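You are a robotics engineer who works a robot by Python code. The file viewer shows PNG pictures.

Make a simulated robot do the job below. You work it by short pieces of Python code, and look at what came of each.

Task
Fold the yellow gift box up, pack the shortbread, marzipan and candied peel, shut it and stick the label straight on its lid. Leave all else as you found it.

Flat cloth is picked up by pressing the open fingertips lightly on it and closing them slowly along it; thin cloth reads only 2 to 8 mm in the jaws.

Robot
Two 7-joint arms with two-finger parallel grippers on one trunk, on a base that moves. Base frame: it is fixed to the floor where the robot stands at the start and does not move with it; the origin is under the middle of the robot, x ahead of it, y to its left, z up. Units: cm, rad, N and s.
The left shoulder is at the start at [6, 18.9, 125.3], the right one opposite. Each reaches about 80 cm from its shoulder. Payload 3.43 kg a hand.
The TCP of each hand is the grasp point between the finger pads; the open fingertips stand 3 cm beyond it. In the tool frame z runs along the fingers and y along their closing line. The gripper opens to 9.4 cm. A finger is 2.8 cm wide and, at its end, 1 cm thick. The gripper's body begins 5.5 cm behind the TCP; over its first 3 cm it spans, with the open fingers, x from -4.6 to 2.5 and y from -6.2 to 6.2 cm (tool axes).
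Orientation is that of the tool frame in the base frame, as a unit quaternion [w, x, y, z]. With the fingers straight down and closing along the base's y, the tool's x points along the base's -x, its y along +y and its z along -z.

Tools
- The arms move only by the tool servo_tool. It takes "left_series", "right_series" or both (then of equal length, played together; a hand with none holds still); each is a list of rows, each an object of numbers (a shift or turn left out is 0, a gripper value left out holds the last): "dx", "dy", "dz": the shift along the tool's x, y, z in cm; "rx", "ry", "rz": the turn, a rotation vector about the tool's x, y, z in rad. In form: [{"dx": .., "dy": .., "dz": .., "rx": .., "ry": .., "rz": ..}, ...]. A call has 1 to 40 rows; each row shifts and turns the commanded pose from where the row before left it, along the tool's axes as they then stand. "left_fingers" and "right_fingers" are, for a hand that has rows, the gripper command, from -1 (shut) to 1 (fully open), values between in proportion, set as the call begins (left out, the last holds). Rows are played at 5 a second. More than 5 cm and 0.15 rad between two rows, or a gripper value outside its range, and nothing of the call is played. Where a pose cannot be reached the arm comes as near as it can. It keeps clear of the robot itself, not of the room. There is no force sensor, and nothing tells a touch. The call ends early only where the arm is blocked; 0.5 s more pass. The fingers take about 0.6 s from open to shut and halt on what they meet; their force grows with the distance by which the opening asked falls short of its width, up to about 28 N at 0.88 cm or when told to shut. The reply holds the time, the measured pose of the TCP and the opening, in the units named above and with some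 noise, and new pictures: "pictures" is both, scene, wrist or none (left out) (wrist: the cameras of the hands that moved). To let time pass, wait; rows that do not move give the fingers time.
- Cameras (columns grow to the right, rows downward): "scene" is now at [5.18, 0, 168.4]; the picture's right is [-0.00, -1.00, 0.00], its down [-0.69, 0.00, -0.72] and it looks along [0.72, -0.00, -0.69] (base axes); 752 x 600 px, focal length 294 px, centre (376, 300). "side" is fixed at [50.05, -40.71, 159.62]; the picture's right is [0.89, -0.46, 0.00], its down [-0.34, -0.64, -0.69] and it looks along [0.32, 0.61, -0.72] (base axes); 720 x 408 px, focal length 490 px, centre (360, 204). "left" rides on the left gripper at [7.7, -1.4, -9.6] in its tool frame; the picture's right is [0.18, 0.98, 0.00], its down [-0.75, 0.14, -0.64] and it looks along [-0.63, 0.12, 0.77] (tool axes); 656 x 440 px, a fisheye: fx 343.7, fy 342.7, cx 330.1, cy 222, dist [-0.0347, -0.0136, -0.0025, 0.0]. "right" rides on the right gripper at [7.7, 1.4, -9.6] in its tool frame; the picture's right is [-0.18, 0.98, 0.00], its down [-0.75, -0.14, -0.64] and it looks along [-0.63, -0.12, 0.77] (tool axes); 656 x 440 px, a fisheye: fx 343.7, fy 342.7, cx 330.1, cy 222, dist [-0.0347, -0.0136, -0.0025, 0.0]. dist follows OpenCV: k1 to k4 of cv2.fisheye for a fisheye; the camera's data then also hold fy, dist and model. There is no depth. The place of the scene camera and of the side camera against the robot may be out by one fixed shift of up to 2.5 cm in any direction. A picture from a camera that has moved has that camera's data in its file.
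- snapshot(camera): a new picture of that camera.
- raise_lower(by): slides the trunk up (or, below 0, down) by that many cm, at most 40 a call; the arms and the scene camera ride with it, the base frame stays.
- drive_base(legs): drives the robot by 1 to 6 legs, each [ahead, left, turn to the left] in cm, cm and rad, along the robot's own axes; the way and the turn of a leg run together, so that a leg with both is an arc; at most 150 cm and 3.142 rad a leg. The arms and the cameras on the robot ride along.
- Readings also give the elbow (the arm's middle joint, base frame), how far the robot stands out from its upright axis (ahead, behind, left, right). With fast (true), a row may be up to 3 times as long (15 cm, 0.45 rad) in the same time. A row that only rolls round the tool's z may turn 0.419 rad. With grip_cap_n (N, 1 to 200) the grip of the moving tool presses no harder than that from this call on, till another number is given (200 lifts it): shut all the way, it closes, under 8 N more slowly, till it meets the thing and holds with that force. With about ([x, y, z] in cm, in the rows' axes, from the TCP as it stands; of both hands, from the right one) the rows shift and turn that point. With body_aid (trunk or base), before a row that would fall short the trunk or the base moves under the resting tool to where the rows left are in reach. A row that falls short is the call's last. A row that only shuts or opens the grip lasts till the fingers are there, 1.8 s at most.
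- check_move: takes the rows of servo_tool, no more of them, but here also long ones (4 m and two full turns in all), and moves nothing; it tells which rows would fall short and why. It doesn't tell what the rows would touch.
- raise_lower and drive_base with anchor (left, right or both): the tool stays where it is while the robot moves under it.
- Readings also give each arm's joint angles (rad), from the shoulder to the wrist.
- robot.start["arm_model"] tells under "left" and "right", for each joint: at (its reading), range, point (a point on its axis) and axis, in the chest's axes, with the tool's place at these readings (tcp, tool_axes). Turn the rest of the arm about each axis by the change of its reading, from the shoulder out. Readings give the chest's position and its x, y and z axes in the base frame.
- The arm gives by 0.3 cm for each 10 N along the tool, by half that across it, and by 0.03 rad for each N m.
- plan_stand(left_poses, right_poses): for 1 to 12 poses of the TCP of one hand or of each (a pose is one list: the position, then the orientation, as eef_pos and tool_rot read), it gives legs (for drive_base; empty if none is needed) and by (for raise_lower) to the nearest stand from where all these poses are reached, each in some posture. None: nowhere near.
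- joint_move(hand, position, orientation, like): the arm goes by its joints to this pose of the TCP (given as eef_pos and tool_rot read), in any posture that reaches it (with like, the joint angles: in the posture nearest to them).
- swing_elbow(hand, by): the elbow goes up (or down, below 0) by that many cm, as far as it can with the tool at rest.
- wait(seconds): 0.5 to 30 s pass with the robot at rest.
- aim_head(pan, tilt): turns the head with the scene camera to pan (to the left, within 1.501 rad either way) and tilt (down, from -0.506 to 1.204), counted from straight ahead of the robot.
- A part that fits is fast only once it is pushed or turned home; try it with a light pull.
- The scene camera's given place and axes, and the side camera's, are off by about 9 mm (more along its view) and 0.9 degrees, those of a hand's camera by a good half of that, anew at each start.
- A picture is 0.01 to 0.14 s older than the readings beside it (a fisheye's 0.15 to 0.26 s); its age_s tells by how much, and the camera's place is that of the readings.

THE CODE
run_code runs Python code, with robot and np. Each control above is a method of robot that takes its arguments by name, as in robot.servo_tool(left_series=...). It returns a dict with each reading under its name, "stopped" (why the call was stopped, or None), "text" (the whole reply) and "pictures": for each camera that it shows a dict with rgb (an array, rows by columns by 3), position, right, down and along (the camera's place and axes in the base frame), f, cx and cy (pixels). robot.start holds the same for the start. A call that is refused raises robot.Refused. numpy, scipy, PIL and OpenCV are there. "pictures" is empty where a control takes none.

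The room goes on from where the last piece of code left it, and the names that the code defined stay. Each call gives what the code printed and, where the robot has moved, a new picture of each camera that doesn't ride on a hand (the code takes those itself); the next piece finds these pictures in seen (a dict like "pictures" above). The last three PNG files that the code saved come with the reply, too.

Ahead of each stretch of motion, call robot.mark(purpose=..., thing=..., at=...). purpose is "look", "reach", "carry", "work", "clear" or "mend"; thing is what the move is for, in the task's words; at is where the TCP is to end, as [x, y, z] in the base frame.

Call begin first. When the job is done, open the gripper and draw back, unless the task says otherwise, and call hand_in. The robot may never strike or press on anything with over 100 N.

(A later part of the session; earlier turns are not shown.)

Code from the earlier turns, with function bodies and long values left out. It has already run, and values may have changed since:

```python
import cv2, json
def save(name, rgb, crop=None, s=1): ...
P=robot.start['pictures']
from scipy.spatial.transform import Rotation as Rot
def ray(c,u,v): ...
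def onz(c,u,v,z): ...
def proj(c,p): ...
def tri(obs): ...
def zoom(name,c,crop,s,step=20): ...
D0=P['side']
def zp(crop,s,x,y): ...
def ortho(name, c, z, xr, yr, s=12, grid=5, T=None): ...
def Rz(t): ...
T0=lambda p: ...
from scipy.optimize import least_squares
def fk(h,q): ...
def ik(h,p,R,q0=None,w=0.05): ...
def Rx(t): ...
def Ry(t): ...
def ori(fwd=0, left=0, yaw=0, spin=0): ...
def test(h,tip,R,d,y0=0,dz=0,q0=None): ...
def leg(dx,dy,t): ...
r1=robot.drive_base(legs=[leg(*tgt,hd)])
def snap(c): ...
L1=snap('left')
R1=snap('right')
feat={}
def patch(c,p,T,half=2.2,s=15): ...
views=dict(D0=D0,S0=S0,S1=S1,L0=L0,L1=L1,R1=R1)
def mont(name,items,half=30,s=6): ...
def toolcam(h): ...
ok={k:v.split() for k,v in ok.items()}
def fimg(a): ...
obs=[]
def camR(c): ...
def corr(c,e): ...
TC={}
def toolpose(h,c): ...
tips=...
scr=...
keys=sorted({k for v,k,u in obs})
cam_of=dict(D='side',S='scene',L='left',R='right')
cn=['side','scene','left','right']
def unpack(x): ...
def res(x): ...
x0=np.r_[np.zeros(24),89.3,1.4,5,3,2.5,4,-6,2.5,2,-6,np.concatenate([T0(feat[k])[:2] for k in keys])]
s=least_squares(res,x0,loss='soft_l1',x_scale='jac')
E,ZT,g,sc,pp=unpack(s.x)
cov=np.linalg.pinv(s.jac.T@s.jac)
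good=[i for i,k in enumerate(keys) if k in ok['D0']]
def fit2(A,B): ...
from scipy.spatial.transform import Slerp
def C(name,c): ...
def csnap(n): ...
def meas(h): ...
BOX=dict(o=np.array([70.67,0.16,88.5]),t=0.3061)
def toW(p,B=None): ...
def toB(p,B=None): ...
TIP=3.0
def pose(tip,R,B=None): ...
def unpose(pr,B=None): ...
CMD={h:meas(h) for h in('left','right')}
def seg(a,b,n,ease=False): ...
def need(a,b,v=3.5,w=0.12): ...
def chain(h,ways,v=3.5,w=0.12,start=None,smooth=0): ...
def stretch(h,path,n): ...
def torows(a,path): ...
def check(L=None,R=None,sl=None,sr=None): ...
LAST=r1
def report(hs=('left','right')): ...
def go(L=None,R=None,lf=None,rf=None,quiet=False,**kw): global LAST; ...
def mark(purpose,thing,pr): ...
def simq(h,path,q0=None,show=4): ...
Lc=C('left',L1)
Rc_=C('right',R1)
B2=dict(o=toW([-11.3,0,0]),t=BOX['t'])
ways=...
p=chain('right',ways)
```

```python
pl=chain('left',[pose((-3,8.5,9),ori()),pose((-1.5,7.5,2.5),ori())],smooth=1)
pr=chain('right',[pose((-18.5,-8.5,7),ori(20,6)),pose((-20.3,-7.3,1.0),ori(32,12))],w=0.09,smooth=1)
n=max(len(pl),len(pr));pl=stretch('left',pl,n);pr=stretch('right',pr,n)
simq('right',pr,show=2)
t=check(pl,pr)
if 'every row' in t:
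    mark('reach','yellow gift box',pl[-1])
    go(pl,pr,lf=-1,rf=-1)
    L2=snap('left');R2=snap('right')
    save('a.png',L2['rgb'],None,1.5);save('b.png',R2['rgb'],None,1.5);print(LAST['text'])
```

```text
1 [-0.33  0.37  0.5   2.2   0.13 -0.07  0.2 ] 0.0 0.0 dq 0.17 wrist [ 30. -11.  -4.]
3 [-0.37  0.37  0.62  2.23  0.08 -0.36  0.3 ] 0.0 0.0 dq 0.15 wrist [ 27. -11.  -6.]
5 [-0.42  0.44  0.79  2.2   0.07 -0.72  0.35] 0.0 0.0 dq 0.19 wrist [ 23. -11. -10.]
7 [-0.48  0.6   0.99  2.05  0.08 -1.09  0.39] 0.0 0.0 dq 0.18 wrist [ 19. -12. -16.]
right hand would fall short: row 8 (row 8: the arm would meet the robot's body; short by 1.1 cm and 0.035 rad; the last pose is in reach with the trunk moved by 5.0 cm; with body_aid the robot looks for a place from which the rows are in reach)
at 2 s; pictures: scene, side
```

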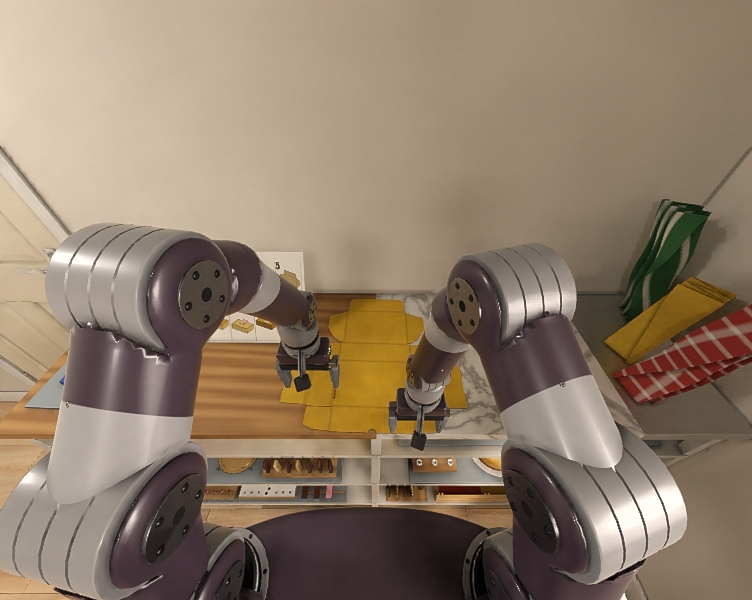

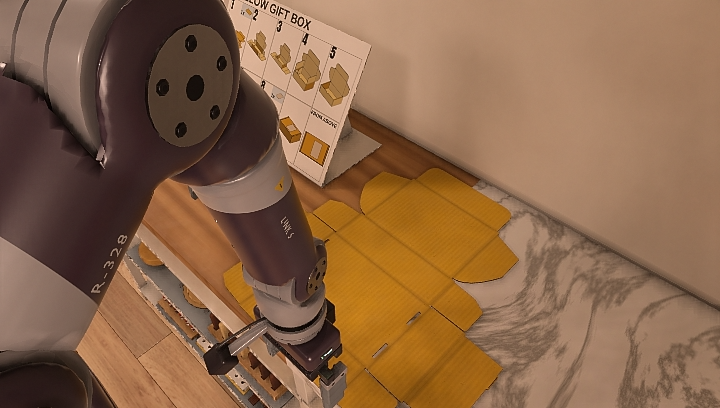

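```python
pl=chain('left',[pose((-3,8.5,9),ori()),pose((-1.5,7.5,2.5),ori())],smooth=1)
OF=ori(29,18)
pr=chain('right',[pose((-18,-8.5,7),ori(16,5)),pose((-19.6,-8.0,1.0),OF)],w=0.09,smooth=1)
n=max(len(pl),len(pr));pl=stretch('left',pl,n);pr=stretch('right',pr,n)
t=check(pl+[pose((-4.7,7.5,0),ori())],pr+[pose((-18.5,-7.5,-2.5),OF)])
if 'every row' in t:
    mark('reach','yellow gift box',pl[-1])
    go(pl,pr,lf=-1,rf=-1)
    L2=snap('left');R2=snap('right')
    save('a.png',L2['rgb'],None,1.5);save('b.png',R2['rgb'],None,1.5);print(LAST['text'])
```

```text
every row is in reach
left tip [-1.75  7.49  2.67] err [-0.25 -0.01  0.17] rot [ 0.1  0.  -0.1] open 0.0 q [-0.27  0.94  0.34  1.32 -0.    0.54  0.24]
right tip [-19.89  -8.14   1.11] err [-0.29 -0.14  0.11] rot [-0.   0.1 -0. ] open 0.0 q [-0.23  0.6   0.99  2.04 -0.21 -1.06  0.33]
clock: 5.7
left_eef_pos: [66.66, 6.82, 94.05]
left_tool_rot: [0.0, -0.152, 0.988, 0.0]
left_opening: 0.0
left_joint angles: [-0.271, 0.941, 0.34, 1.319, -0.002, 0.539, 0.241]
left_elbow: [49.59, 5.67, 136.11]
right_eef_pos: [53.13, -14.96, 92.0]
right_tool_rot: [0.221, -0.185, 0.939, 0.187]
right_opening: 0.0
right_joint angles: [-0.229, 0.6, 0.99, 2.039, -0.208, -1.059, 0.332]
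right_elbow: [54.4, -18.63, 134.9]
left joints allow a turn about the tool's z of: [3.142, -2.618]
right joints allow a turn about the tool's z of: [2.618, -3.316]
trunk travel left (down, up): [-82.5, 16.5]
robot x, y, heading: [21.3, -16.0, 0.335]
stands out: [55.5, 26.2, 26.9, 26.8]
chest position: [21.44, -16.05, 125.38]
chest axes: [[0.9442, 0.3295, -0.0018], [-0.3295, 0.9442, 0.0002], [0.0017, 0.0004, 1.0]]
head pan, tilt: [-0.002, 0.764]
at 6 s; pictures: scene, side, a.png, b.png
```

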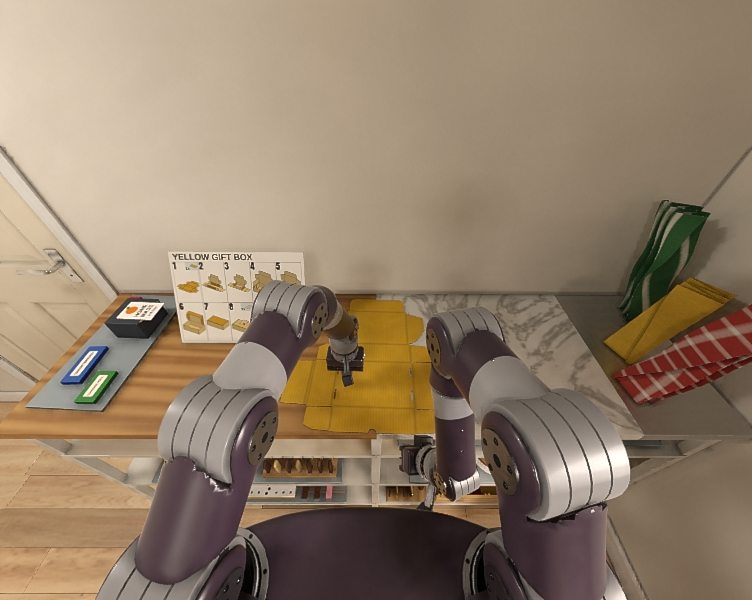

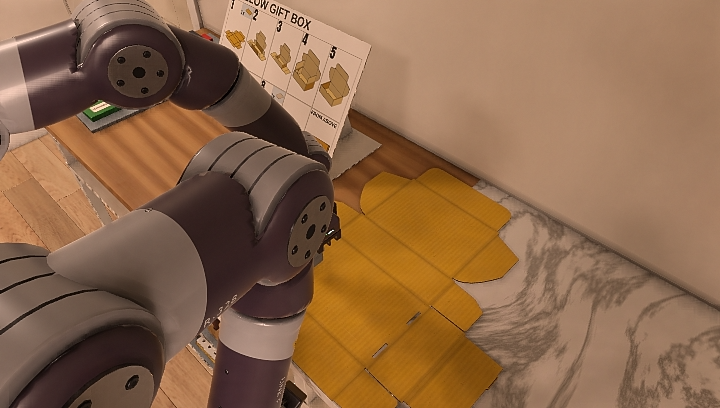

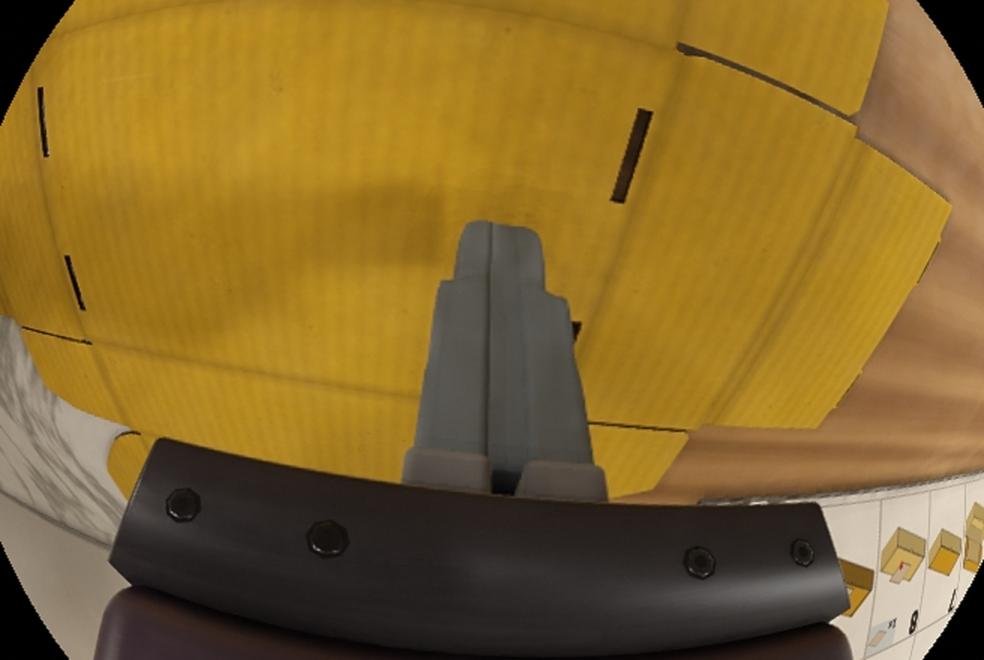

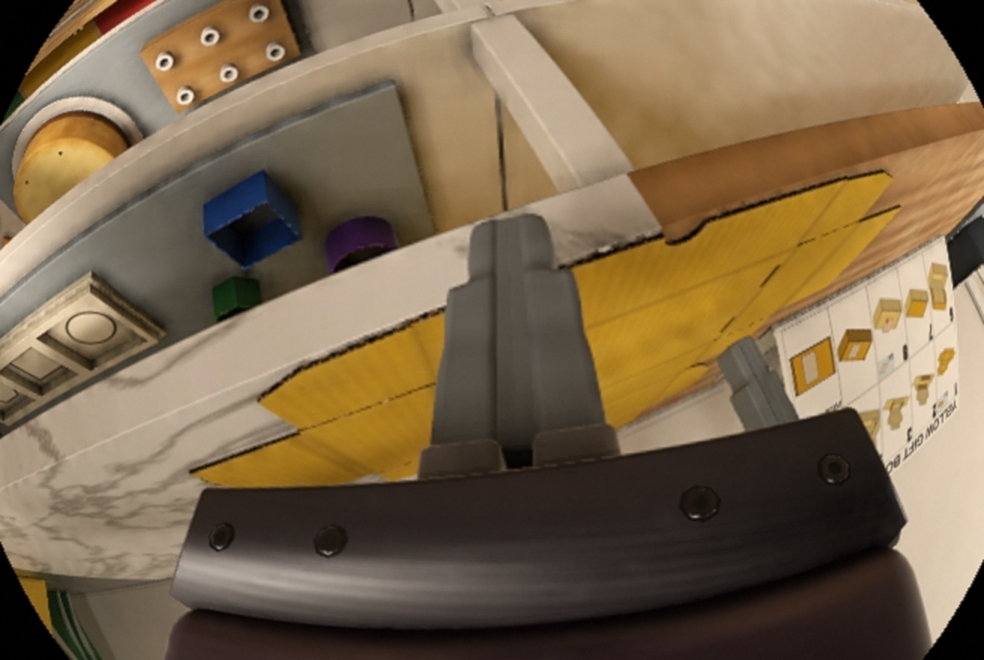

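```python
zoom('a.png',R2,(420,100,620,300),6,10)
zoom('b.png',R2,(110,130,390,330),4,10)
mont('c.png',[(L2,(330,170)),(L2,(422,104)),(L2,(30,80)),(L2,(50,188))],40,4)
for k in ('s1L','s1R','s2R','FL','efL','wfL','wbL','ebL'):
    print(k,proj(C('left',L2),[*pp[keys.index(k)],ZT]).round(1))
for k in ('ecL','ecR','wfR','wfL','s1L','efR'):
    print(k,proj(C('right',R2),[*pp[keys.index(k)],ZT]).round(1))
pL,RL=toolpose('left',L2)
for z in (2.4,3): print(z,[proj(C('right',R2),pL+RL@[x,y,z]).round(1) for x,y in((1.4,0),(1.4,-1),(1.4,1),(-1.4,-1))])
```

```text
s1L [414.4 112.2]
s1R [30.6 86.8]
s2R [ 52.7 191.4]
FL [445.5  39. ]
efL [562.1  88.3]
wfL [629.2 141. ]
wbL [538.3 285.9]
ebL [456.1 287.1]
ecL [592.6 120.5]
ecR [174.2 266.1]
wfR [130.4 312.6]
wfL [598.6 139.7]
s1L [509.7 186.5]
efR [208.1 282.6]
2.4 [array([495.8, 229.2]), array([488.3, 232.8]), array([503. , 225.8]), array([478.1, 242.4])]
3 [array([493., 224.]), array([485.5, 227.5]), array([500.3, 220.6]), array([475.6, 237.4])]
at 6 s; pictures: a.png, b.png, c.png
```

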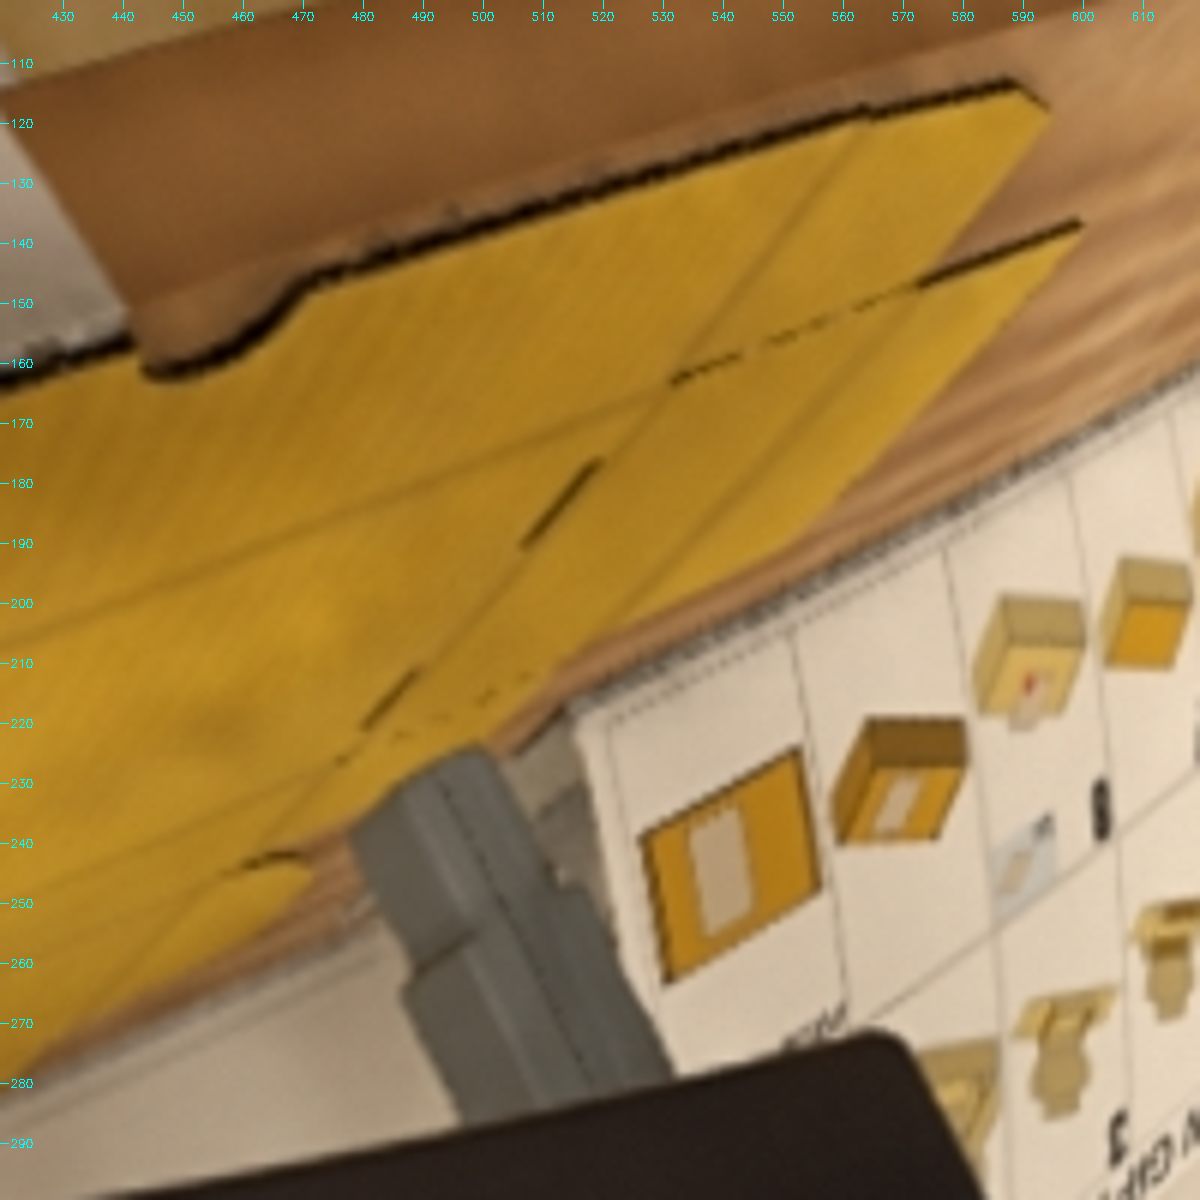

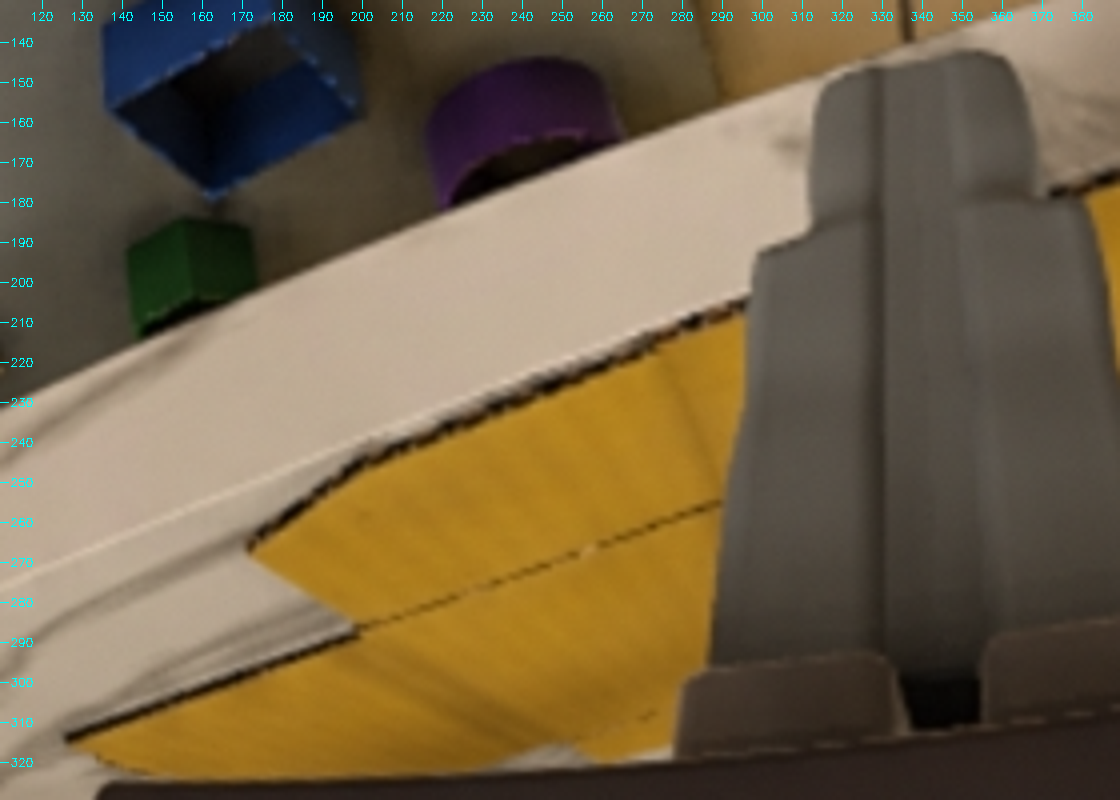

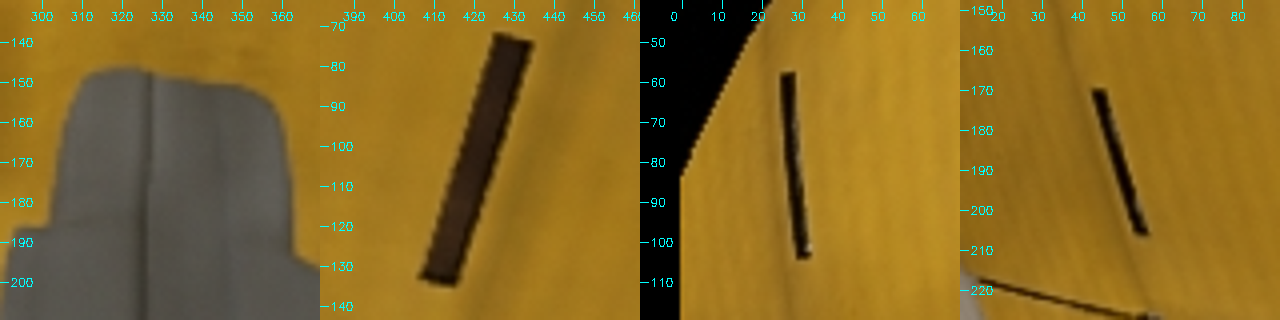

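```python
views.update(L2=L2,R2=R2)
obs=[o for o in obs if o[0] not in('L2','R2') and not(o[0][0]=='S' and o[1] in('BL','BR','s1L','s2L'))]
Tid=lambda p:np.asarray(p)
for v,ks,cam in(('L2','s1L s1R s2R FL efL wfL wbL ebL','left'),('R2','ecL ecR wfR wfL s1L s2L efR FL','right')):
    for k in ks.split():
        p=np.r_[pp[keys.index(k)],ZT];hw=2.0 if k[0]=='s' else 1.4
        ref=C('left',L1) if k!='ecR' else C('right',R1)
        t=np.ascontiguousarray(fimg(patch(ref,p,Tid,hw+.6,25))[15:-15,15:-15])
        a=fimg(patch(C(cam,views[v]),p,Tid,hw+1.2,25));m=cv2.matchTemplate(a,t,cv2.TM_CCOEFF_NORMED)
        i,j=np.unravel_index(m.argmax(),m.shape);c0=(m.shape[0]-1)/2;d=np.array([(c0-i)/25,(c0-j)/25,0])
        print(v,k,d[:2].round(2),round(float(m.max()),2),end=' | ')
        if m.max()>.75: obs.append((v,k,proj(C(cam,views[v]),p+d)))
def res2(x):
    E_,z,g,sc,pp_=unpack(x);o=list(res(x));o[-1]*=0.3
    o+=list((proj(corr(TC['left'],E_['left']),[g[0],0,g[2]])-[327,147.5])/1.2)+list((proj(corr(TC['right'],E_['right']),[g[0],0,g[2]])-[329,146.3])/1.2)
    o+=list((proj(corr(R2,E_['right']),pL+RL@[g[0],0,g[2]])-[491.5,227.3])/0.8)
    return np.array(o)
s=least_squares(res2,s.x,loss='soft_l1',x_scale='jac')
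E,ZT,g,sc,pp=unpack(s.x);cov=np.linalg.pinv(s.jac.T@s.jac)
print();print({k:v.round(3) for k,v in E.items()},ZT,np.sqrt(cov[24,24]),g,np.sqrt(np.diag(cov)[25:28]),np.median(abs(s.fun)))
print(s.fun[2*len(obs)-30:].round(1))
print(fit2(np.array([feat[keys[i]][:2] for i in good]),pp[good]))
print('z+tip sd',np.sqrt(cov[24,24]+cov[27,27]+2*cov[24,27]))
```

```text
L2 s1L [-0.4  0. ] 0.89 | L2 s1R [-0.28 -0.28] 0.93 | L2 s2R [-0.12 -0.32] 0.93 | L2 FL [-0.44 -0.08] 0.81 | L2 efL [-0.52  0.12] 0.9 | L2 wfL [-0.52  0.28] 0.98 | L2 wbL [-0.24  0.44] 0.99 | L2 ebL [-0.24  0.28] 0.93 | R2 ecL [-0.44 -0.28] 0.99 | R2 ecR [-0.2  -0.32] 0.92 | R2 wfR [ 0.12 -0.52] 0.77 | R2 wfL [0.24 0.16] 0.82 | R2 s1L [-0.8  -0.76] 0.54 | R2 s2L [-1.2  -1.04] 0.72 | R2 efR [-0.64 -0.52] 0.88 | R2 FL [-0.84 -0.6 ] 0.65 | 
{'side': array([ 6.020e-01,  1.436e+00, -5.360e-01, -1.000e-03,  3.000e-03,
       -0.000e+00]), 'scene': array([ 0.64 ,  1.885,  0.868,  0.008,  0.007, -0.011]), 'left': array([ 0.153, -0.493,  1.3  , -0.004, -0.008,  0.005]), 'right': array([-0.557, -0.169,  1.087,  0.007,  0.003,  0.005])} 87.94501796415335 0.10548948272437168 [1.33592227 4.67744939 3.19003838] [0.02973747 0.0681532  0.20016637] 0.4667176223121926
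[-0.2 -0.3 -0.5  0.  -0.2  0.4 -0.   0.8  0.8  0.3 -0.2  1.  -1.2  0.5
 -1.6  0.4 -0.7 -0.3 -0.5 -0.  -1.   2.2 -0.1 -0.2 -0.5 -1.2  0.9 -1.8
  3.3  2.  -1.  -0.5 -1.   0.2 -0.8 -0.8 -0.6  0.3 -0.7  0.4  0.1  0.3
  0.2 -0.4 -0.1 -0.8  0.5 -1.6  4.3 -0.7 -1.3  0.8 -0.7 -0.5 -0.3 -0.3
 -0.6  1.1 -0.7 -2.7 -0.1  0.1  0.3  0.   0.3  0.  -0.7  0.  -1.9 -0.6
  3.6  1.1  0.5  0.8  0.5  1.1 -0.4 -0.1  0.3 -0.   0.5  1.4  0.7  0.8
  0.7 -1.1 -0.4 -0.1  0.2  5.6  0.9  7.4 -0.9  1.9  2.4]
(np.float64(0.30519592618086855), array([70.22882154,  0.13822848]), np.float64(1.0096053605511863))
z+tip sd 0.14111195334934679
at 6 s; pictures: none, as the robot has not moved
```

```python
def res3(x):
    E_,z,g,sc,pp_=unpack(x);o=res2(x);n0=2*len(obs)
    o[n0+16+2]*=0.3;o[n0+22+16+2]*=0.3
    o[-7]=(g[2]-3)/.05
    return o
s=least_squares(res3,s.x,loss='soft_l1',x_scale='jac')
E,ZT,g,sc,pp=unpack(s.x);cov=np.linalg.pinv(s.jac.T@s.jac)
print({k:v.round(3) for k,v in E.items()},ZT,np.sqrt(cov[24,24]),g,np.median(abs(s.fun)))
print(s.fun[2*len(obs)-30:].round(1))
t_,o_,sc_=fit2(np.array([feat[keys[i]][:2] for i in good]),pp[good]);print(t_,o_,sc_)
BOX=dict(o=np.r_[o_,ZT],t=t_)
report()
_=ortho('a.png',C('left',L1),0,(-18,18),(-29,29),21,2,toW)
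_=ortho('b.png',C('side',D0),0,(6,38),(-20,20),21,2,toW)
```

```text
{'side': array([ 6.560e-01,  1.349e+00, -4.740e-01, -1.000e-03,  3.000e-03,
       -1.000e-03]), 'scene': array([ 0.678,  1.813,  0.955,  0.008,  0.006, -0.012]), 'left': array([ 0.152, -0.405,  1.35 , -0.004, -0.008,  0.004]), 'right': array([-0.556, -0.089,  1.141,  0.006,  0.004,  0.005])} 87.98437736409058 0.07619706178096282 [1.31822027 4.61214005 3.01128703] 0.4782461053808821
[-0.2 -0.3 -0.5  0.  -0.3  0.4 -0.2  0.8  0.6  0.3 -0.2  0.9 -1.1  0.5
 -1.3  0.3 -0.6 -0.2 -0.5  0.  -1.3  1.9  0.  -0.5 -0.5 -1.5  0.7 -2.1
  3.5  1.5 -1.  -0.5 -1.   0.3 -0.8 -0.6 -0.6  0.4 -0.6  0.3  0.2  0.2
  0.2 -0.3 -0.1 -0.6  0.5 -1.4  1.3 -0.6 -1.3  0.7 -0.7 -0.5 -0.4 -0.3
 -0.7  1.1 -0.7 -2.6 -0.2  0.2  0.3  0.1  0.3  0.  -0.8  0.  -1.9 -0.3
  1.1  1.1  0.6  0.8  0.5  1.  -0.4 -0.1  0.3 -0.1  0.5  1.4  0.7  0.8
  0.6 -1.2 -0.5 -0.2  0.2  5.6  1.   7.3 -0.9  2.8  3.3]
0.3059063901753595 [70.30948515  0.17071585] 1.0090035328745883
left tip [-1.41  7.37  3.19] err [-0.25 -0.01  0.17] rot [ 0.1  0.  -0.1] open 0.0 q [-0.27  0.94  0.34  1.32 -0.    0.54  0.24]
right tip [-19.55  -8.26   1.63] err [-0.29 -0.14  0.11] rot [-0.   0.1 -0. ] open 0.0 q [-0.23  0.6   0.99  2.04 -0.21 -1.06  0.33]
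at 6 s; pictures: a.png, b.png
```

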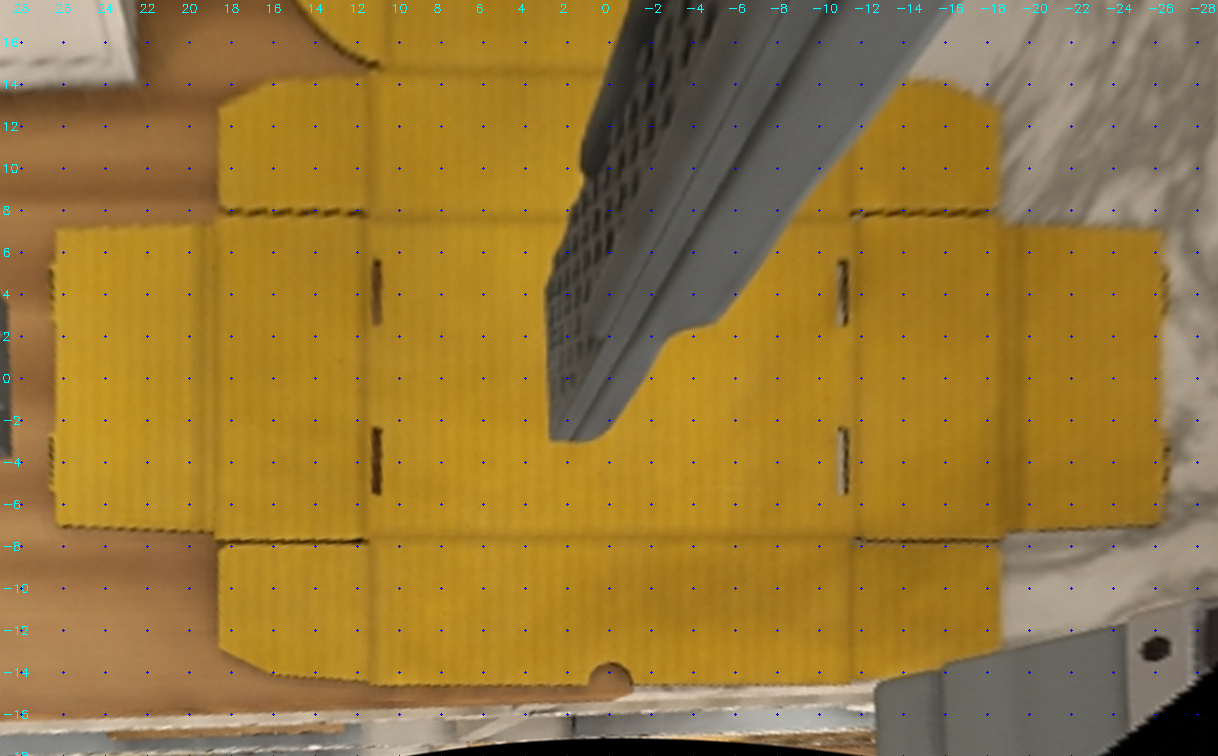

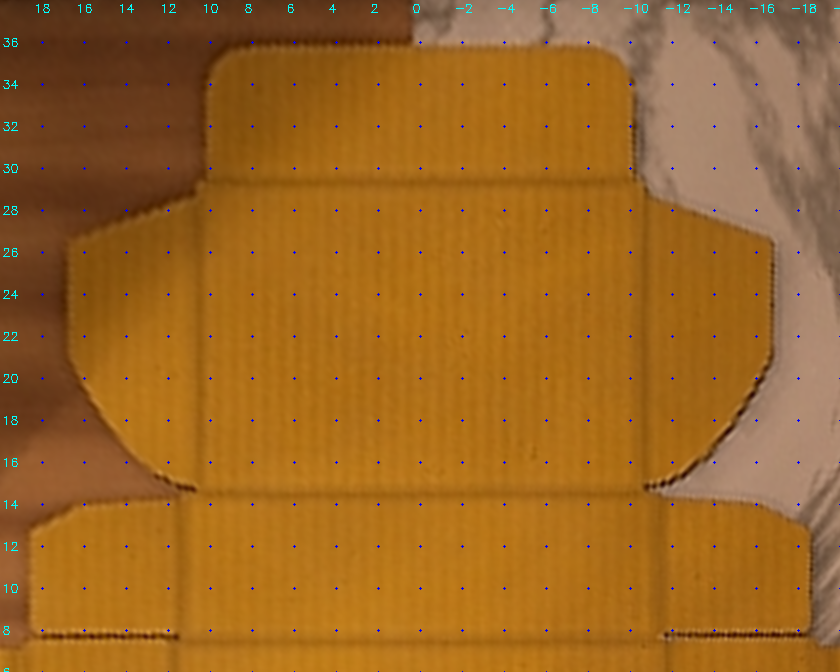

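```python
def res4(x):
    E_,z,g,sc,pp_=unpack(x);o=res3(x)
    o[-6]-=6/1.2;o[-4]-=10/1.2;o[-2]-=2/.8;o[-1]+=1/.8
    return o
s=least_squares(res4,s.x,loss='soft_l1',x_scale='jac')
E,ZT,g,sc,pp=unpack(s.x)
t_,o_,sc_=fit2(np.array([feat[keys[i]][:2] for i in good]),pp[good]);print({k:v.round(3) for k,v in E.items()},ZT,g,t_,o_,sc_,s.fun[-7:].round(1))
BOX=dict(o=np.r_[o_,ZT],t=t_);B0=dict(BOX)
def sync(*hs):
    for h in hs: CMD[h]=meas(h)
sync('left','right')
pl=chain('left',[pose((-1.5,7.5,0.8),ori())+(2,),pose((-1.5,7.5,-0.22),ori())+(3,)])
pr=chain('right',[pose((-18.45,-7.5,-2.6),OF)+(4,)])
mark('reach','yellow gift box',pl[-1])
_=go(pl,pr)
```

```text
{'side': array([ 6.740e-01,  1.325e+00, -5.150e-01, -1.000e-03,  3.000e-03,
       -1.000e-03]), 'scene': array([ 0.689,  1.804,  0.939,  0.008,  0.006, -0.012]), 'left': array([ 0.157, -0.403,  1.352, -0.004, -0.008,  0.004]), 'right': array([-0.557, -0.089,  1.145,  0.006,  0.003,  0.005])} 87.97695529412437 [1.31654294 4.6100033  3.00679417] 0.3061846790189817 [70.32601105  0.15966278] 1.009465617218366 [ 0.1  0.6  1.  -0.8 -0.9  0.7  4.6]
left tip [-1.51  7.54  0.48] err [-0.01  0.04  0.7 ] rot [ 0. -0. -0.] open 0.0 q [-0.27  1.02  0.34  1.26  0.    0.51  0.24]
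right tip [-18.35  -7.44  -2.59] err [0.1  0.06 0.01] rot [-0.1 -0.  -0. ] open 0.0 q [-0.25  0.76  1.    1.86 -0.19 -1.05  0.35]
at 8 s; pictures: scene, side
```

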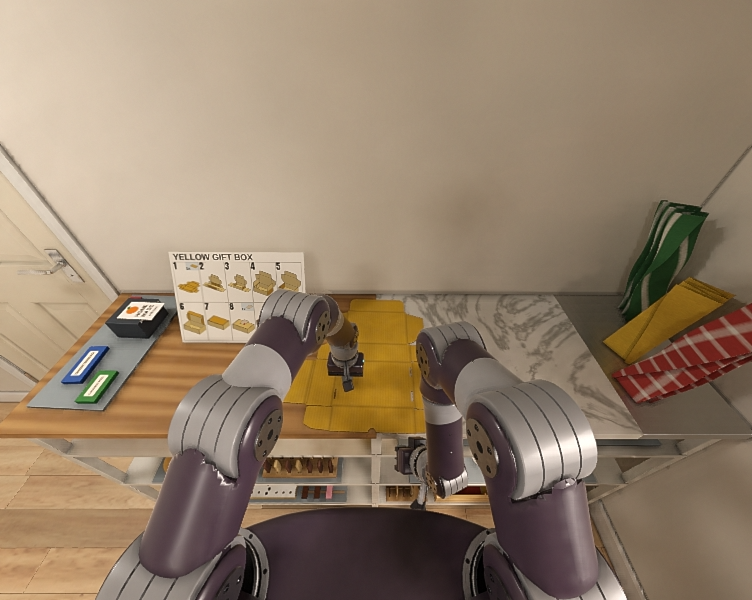

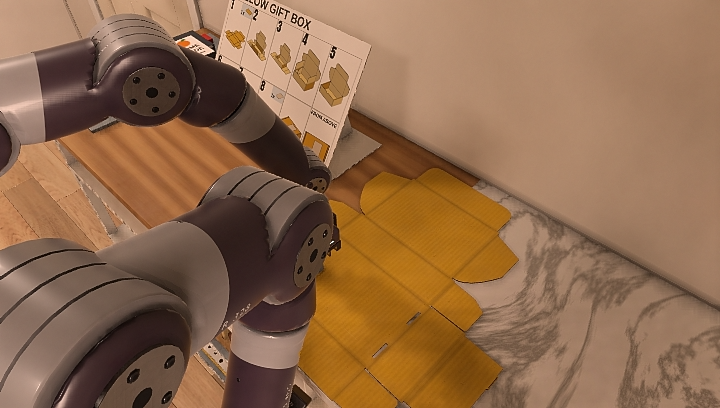

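```python
L3=snap('left');R3=snap('right')
print(LAST['left_eef_pos'],toolpose('left',L3)[0],LAST['right_eef_pos'],toolpose('right',R3)[0])
save('a.png',L3['rgb'],None,1.5);save('b.png',R3['rgb'],None,1.5)
_=ortho('c.png',C('left',L3),0,(-10,16),(-16,29),22,2,toW)
```

```text
[66.65, 6.91, 91.37] [66.61379428  6.89690181 91.45322232] [54.07, -13.77, 87.85] [ 54.03349352 -13.76047591  87.88187815]
at 8 s; pictures: a.png, b.png, c.png
```

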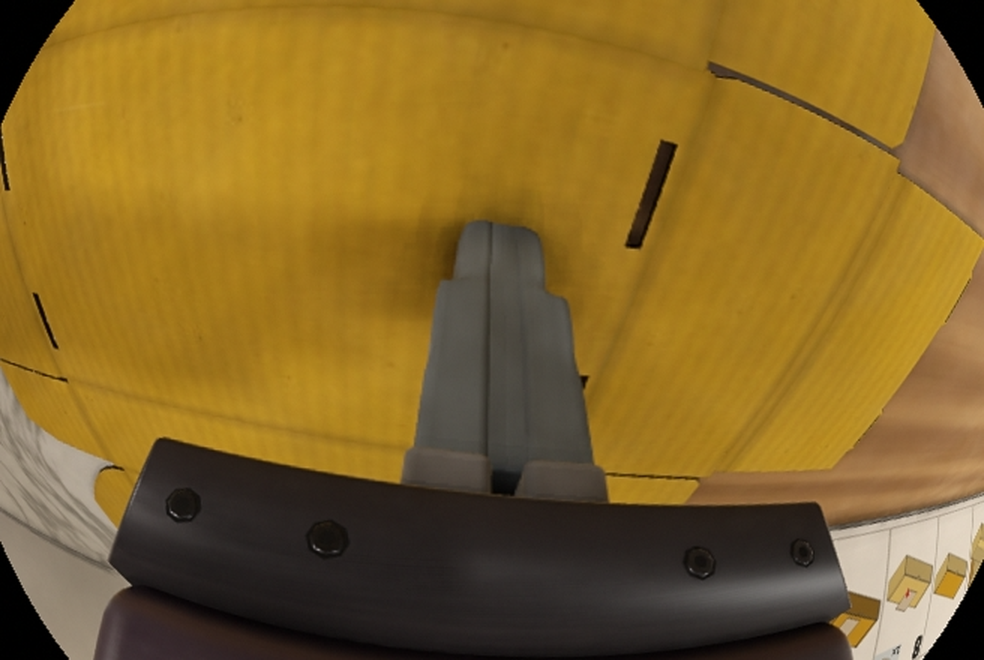

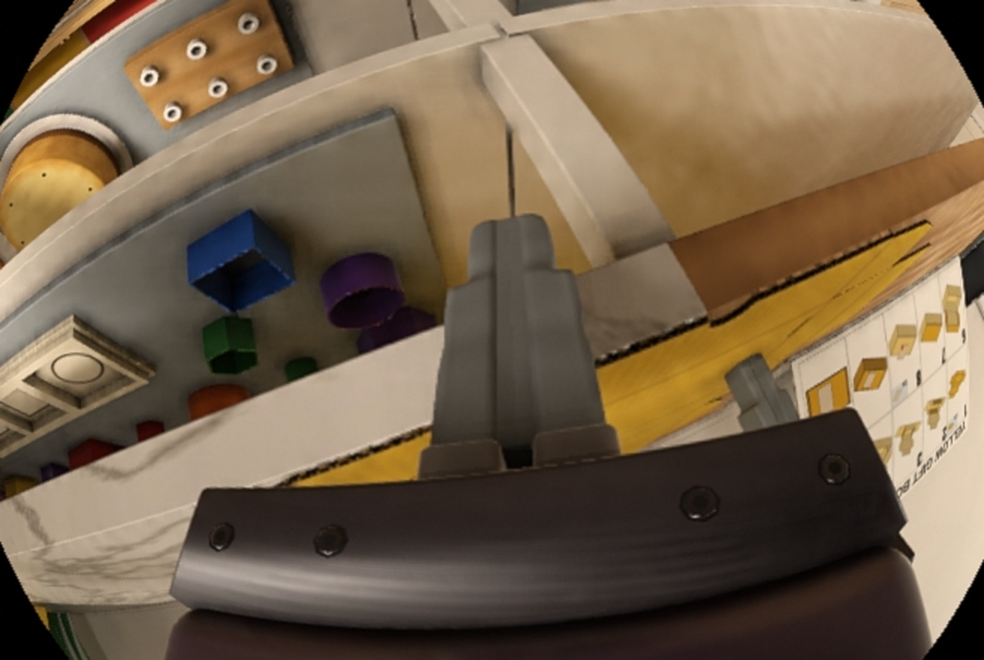

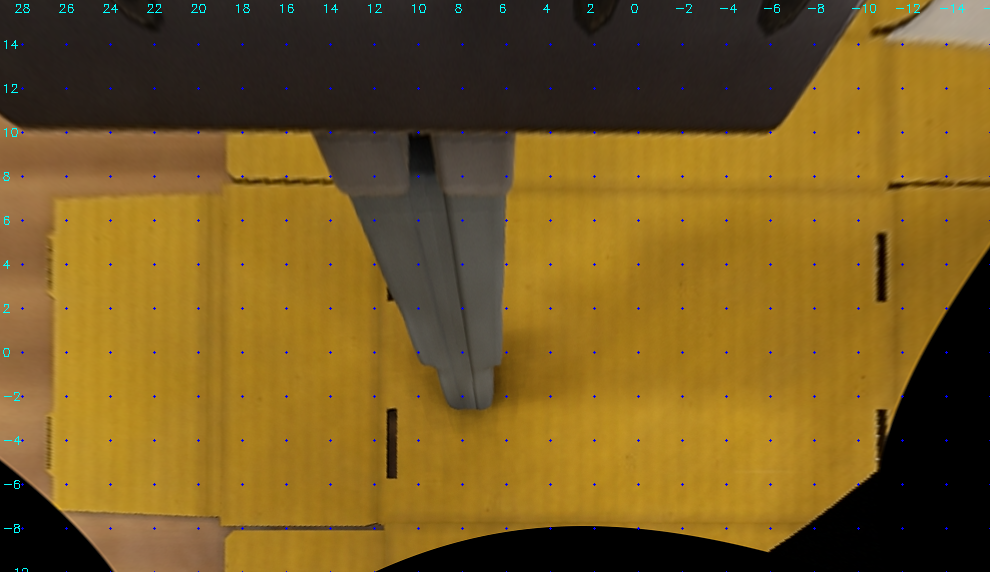

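```python
views.update(L3=L3)
for k in 's1L s2R FL efL wfL wbL ebL'.split():
    p=np.r_[pp[keys.index(k)],ZT];hw=2.0 if k[0]=='s' else 1.4
    t=np.ascontiguousarray(fimg(patch(C('left',L1),p,Tid,hw+.6,25))[15:-15,15:-15])
    a=fimg(patch(C('left',L3),p,Tid,hw+1.0,25));m=cv2.matchTemplate(a,t,cv2.TM_CCOEFF_NORMED)
    i,j=np.unravel_index(m.argmax(),m.shape);c0=(m.shape[0]-1)/2;d=np.array([(c0-i)/25,(c0-j)/25,0])
    print(k,d[:2].round(2),round(float(m.max()),2),end=' | ')
    if m.max()>.8: obs.append(('L3',k,proj(C('left',L3),p+d)))
def res5(x):
    o=res4(x);o[-7]=(x[27]-2.7)/.5
    return np.r_[o,(x[24]-88.46)/.03]
s=least_squares(res5,s.x,loss='soft_l1',x_scale='jac')
E,ZT,g,sc,pp=unpack(s.x)
t_,o_,sc_=fit2(np.array([feat[keys[i]][:2] for i in good]),pp[good]);print();print({k:v.round(3) for k,v in E.items()},ZT,g,t_,o_,sc_,np.median(abs(s.fun)),s.fun[-8:].round(1))
BOX=dict(o=np.r_[o_,88.46],t=t_);B0=dict(BOX)
report()
tl,Rl=unpose(CMD['left'])
pl=chain('left',[pose((tl[0]-0.1,tl[1],-0.33),Rl)+(1,),pose((tl[0]-3.0,tl[1],-0.33),Rl)+(5,)])
mark('work','yellow gift box',pl[-1])
_=go(pl)
L4=snap('left');R4=snap('right')
_=ortho('c.png',C('left',L4),0,(-13,13),(-16,29),22,2,toW);save('b.png',R4['rgb'],None,1.2)
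```

```text
s1L [-0.2   0.08] 0.86 | s2R [-0.16  0.04] 0.94 | FL [-0.2  0. ] 0.8 | efL [-0.24  0.08] 0.9 | wfL [-0.2   0.08] 0.98 | wbL [-0.16  0.08] 0.99 | ebL [-0.2   0.08] 0.94 | 
{'side': array([ 0.821,  0.953, -0.661, -0.002,  0.001, -0.001]), 'scene': array([ 0.734,  1.391,  0.645,  0.007,  0.005, -0.012]), 'left': array([ 1.510e-01, -6.600e-02,  1.096e+00, -1.000e-03, -8.000e-03,
        4.000e-03]), 'right': array([-0.568,  0.239,  0.895,  0.007,  0.005,  0.003])} 88.39242222930567 [1.30155539 4.5654567  2.50398686] 0.3069073505257642 [70.28857399  0.1875107 ] 1.0078829262437219 0.5664796791172801 [-0.4  0.6  1.1 -0.9 -1.1  1.2  6.7 -2.3]
left tip [-1.48  7.51 -0.01] err [-0.01  0.04  0.7 ] rot [ 0. -0. -0.] open 0.0 q [-0.27  1.02  0.34  1.26  0.    0.51  0.24]
right tip [-18.32  -7.46  -3.07] err [0.1  0.06 0.01] rot [-0.1 -0.  -0. ] open 0.0 q [-0.25  0.76  1.    1.86 -0.19 -1.05  0.35]
left tip [-4.13  7.45 -0.08] err [ 0.33 -0.01  0.25] rot [-0.  -0.4  0.1] open 0.0 q [-0.28  0.93  0.41  1.38 -0.    0.41  0.26]
right tip [-18.2   -7.34  -3.04] err [0.23 0.18 0.04] rot [-0.1  0.  -0. ] open 0.0 q [-0.26  0.76  1.    1.86 -0.19 -1.05  0.35]
at 9 s; pictures: scene, side, c.png, b.png
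```

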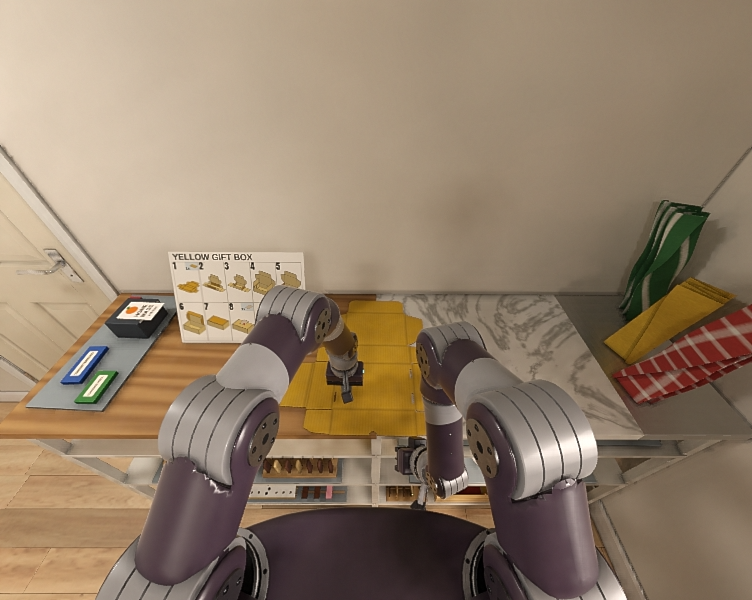

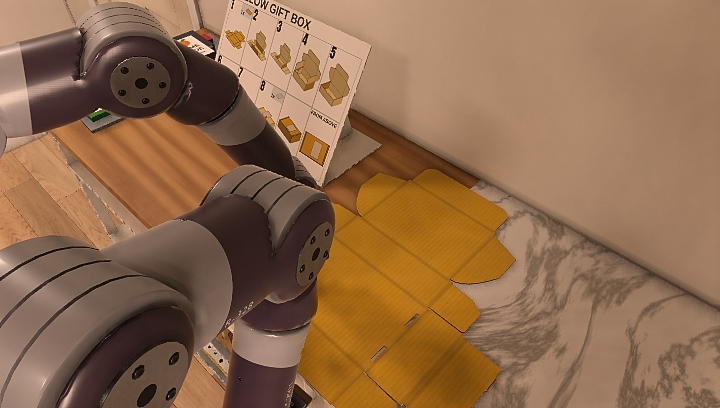

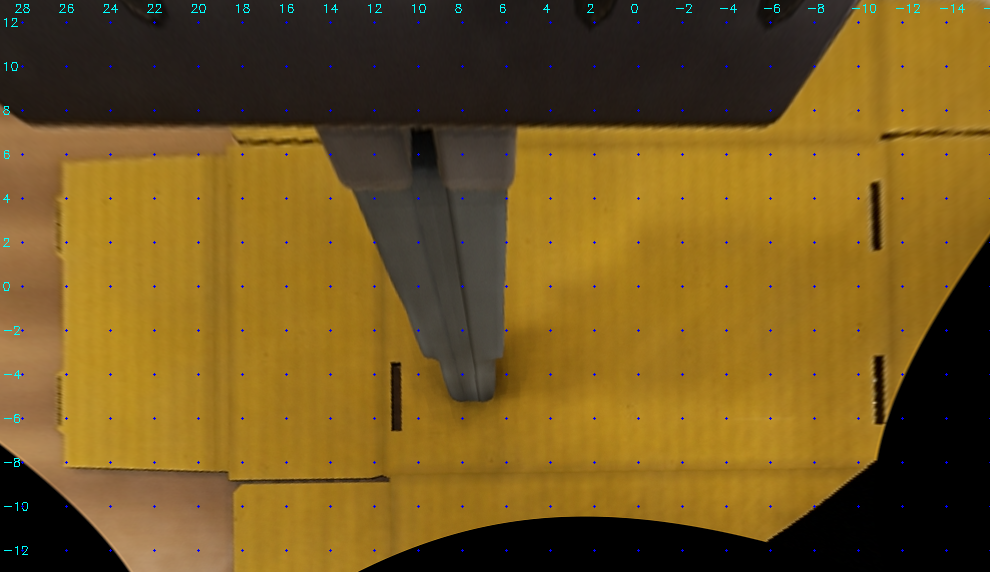

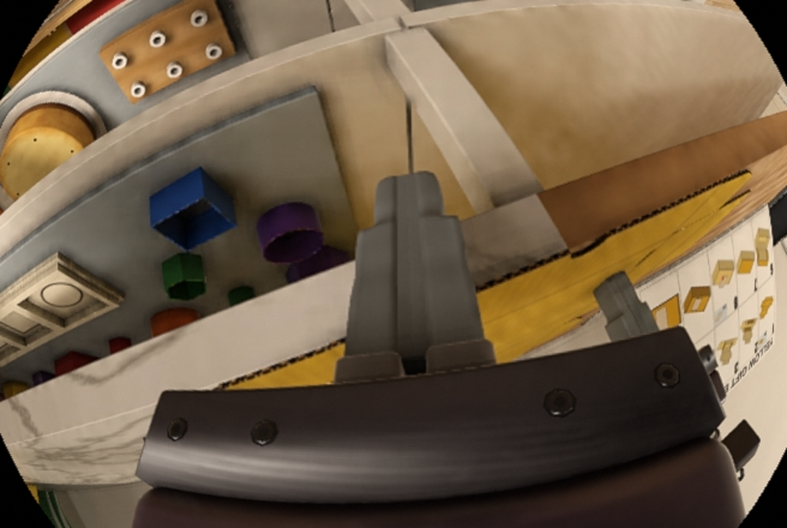

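```python
def slots(c,B,z=0,show=False,ids=None):
    A=[];Bq=[]
    for sx in(-1,1):
        for sy in(1,-1):
            if ids is not None and (sx,sy) not in ids: continue
            p=np.array([4.0*sx,11.08*sy,z]);a=patch(c,p,lambda q:toW(q,B),3.0,20).astype(float)
            y=np.log((a[...,1]+4)/(a[...,2]+4));l_=a[...,0]+a[...,1]
            m=((l_<0.62*np.median(l_))|(y<0.62*np.median(y))).astype(np.uint8)
            n,lab,st,ce=cv2.connectedComponentsWithStats(m)
            best=[i for i in range(1,n) if 54<st[i,3]<70 and st[i,2]<18 and st[i,4]>150]
            if len(best)==1:
                i=best[0];r_=st[i,1]+st[i,3]/2-.5;c_=ce[i][0]
                q=p[:2]+[3-r_/20,3-c_/20];A.append(p[:2]);Bq.append(q)
                if show: print((sx,sy),q.round(2),st[i,2:4])
    if len(A)<2: print('slots found',len(A),Bq);return None
    t,o,sc=fit2(np.array(A),np.array(Bq));print('box shift',o.round(2),'turn',round(np.degrees(t),2),'scale',round(sc,3),'n',len(A))
    return dict(o=toW([*o,0],B),t=B['t']+t)
for nm,c in(('L1',C('left',L1)),('R1',C('right',R1)),('L2',C('left',L2)),('L4',C('left',L4))):
    print(nm);b=slots(c,B0,-0.07,True)
B1=b
print(toB(onz(C('right',R2),125,272.5,88.27),B0),toB(onz(C('right',R2),200,241.5,88.27),B0),toB(onz(C('right',R2),441.5,151.5,88.27),B0))
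print('card edge',toB(onz(C('right',R2),274,217,88.43),B0),toB(onz(C('right',R2),471,148.5,88.43),B0))
_=ortho('a.png',C('right',R1),-0.2,(-18,-11),(-20,14),36,1,lambda q:toW(q,B0))
_=ortho('b.png',C('left',L1),-0.2,(-18,-11),(-20,14),36,1,lambda q:toW(q,B0))
```

```text
L1
(-1, 1) [-3.92 11.07] [10 64]
(-1, -1) [ -3.98 -11.1 ] [16 66]
(1, 1) [ 4.18 11.06] [ 8 58]
(1, -1) [  4.05 -11.06] [16 63]
box shift [ 0.08 -0.01] turn -0.19 scale 1.0 n 4
R1
(-1, -1) [ -4.08 -11.06] [14 64]
(1, -1) [  3.85 -10.98] [14 65]
box shift [-0.22  0.06] turn 0.53 scale 0.991 n 2
L2
(-1, 1) [-4.05 11.13] [11 65]
(-1, -1) [ -4.15 -11.2 ] [15 65]
(1, -1) [  3.95 -11.19] [16 65]
box shift [-0.07 -0.06] turn -0.17 scale 1.007 n 3
L4
(-1, 1) [-4.95 11.04] [10 63]
(1, -1) [  3.3  -10.88] [16 65]
box shift [-0.83  0.08] turn 0.78 scale 0.994 n 2
[-14.48646039 -21.30314785  -0.19      ] [-14.80713015 -15.94674684  -0.19      ] [-15.60228296  -1.43688159  -0.19      ]
card edge [-14.8664467  -11.62852014  -0.03      ] [-15.11952336   0.90600041  -0.03      ]
at 9 s; pictures: a.png, b.png
```

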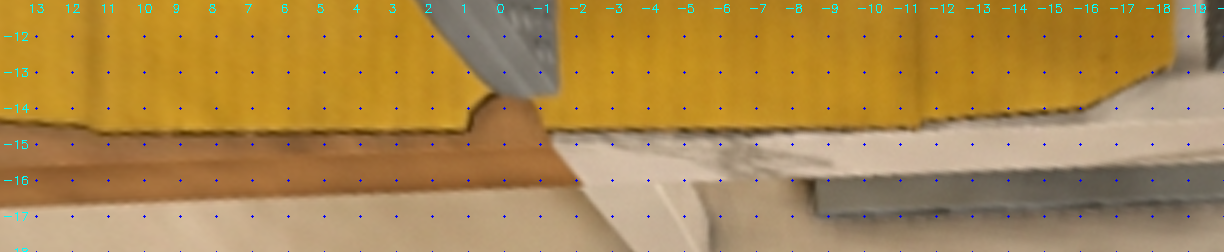

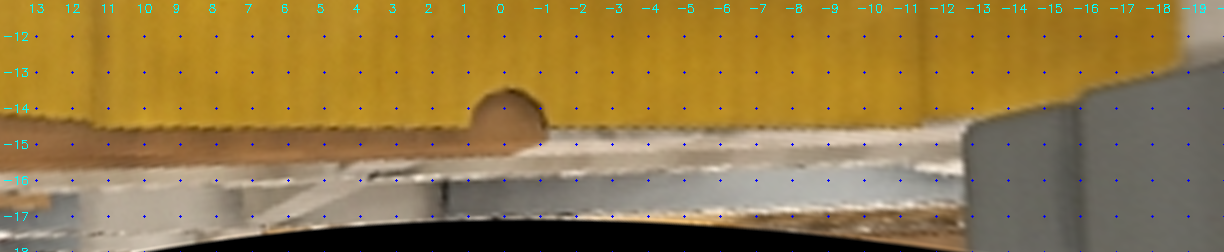

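```python
tl,Rl=unpose(CMD['left'])
pl=chain('left',[pose((tl[0]-0.1,tl[1],-0.72),Rl)+(1,),pose((tl[0]-2.7,tl[1],-0.72),Rl)+(6,)])
mark('work','yellow gift box',pl[-1])
_=go(pl)
L5=snap('left');B1=slots(C('left',L5),B1,-0.07,True)
_=ortho('c.png',C('left',L5),0,(-15,9),(-16,29),22,2,toW)
```

```text
STOPPED stopped in row 7 (left hand): the arm was blocked; the commanded pose is now the measured one
clock: 11.4
left_eef_pos: [61.94, 5.39, 91.32]
left_tool_rot: [0.004, -0.152, 0.988, 0.001]
left_opening: 0.0
left_joint angles: [-0.3, 0.873, 0.454, 1.463, -0.009, 0.346, 0.278]
left_elbow: [49.02, 4.81, 136.31]
right_eef_pos: [54.14, -13.79, 87.71]
right_tool_rot: [0.221, -0.185, 0.939, 0.187]
right_opening: 0.0
right_joint angles: [-0.255, 0.759, 0.997, 1.861, -0.194, -1.049, 0.347]
right_elbow: [54.81, -17.46, 130.71]
left joints allow a turn about the tool's z of: [3.142, -2.618]
trunk travel left (down, up): [-82.7, 16.3]
robot x, y, heading: [21.29, -16.0, 0.335]
stands out: [50.4, 26.2, 27.0, 26.9]
chest position: [21.43, -16.0, 125.4]
chest axes: [[0.9442, 0.3295, -0.0022], [-0.3295, 0.9442, 0.0002], [0.0021, 0.0005, 1.0]]
head pan, tilt: [-0.002, 0.764]
stopped in row 7 (left hand): the arm was blocked; the commanded pose is now the measured one
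left tip [-6.23  7.42 -0.13] err [ 0.94 -0.04  0.59] rot [ 0.1 -0.4 -0.1] open 0.0 q [-0.3   0.87  0.45  1.46 -0.01  0.35  0.28]
right tip [-18.28  -7.5   -3.19] err [ 0.15  0.03 -0.11] rot [ 0.   0.1 -0. ] open 0.0 q [-0.26  0.76  1.    1.86 -0.19 -1.05  0.35]
(-1, -1) [ -4.88 -11.05] [15 62]
(1, -1) [  3.02 -10.73] [16 62]
box shift [-1.37  0.18] turn 2.31 scale 0.988 n 2
at 11 s; pictures: scene, side, c.png
```

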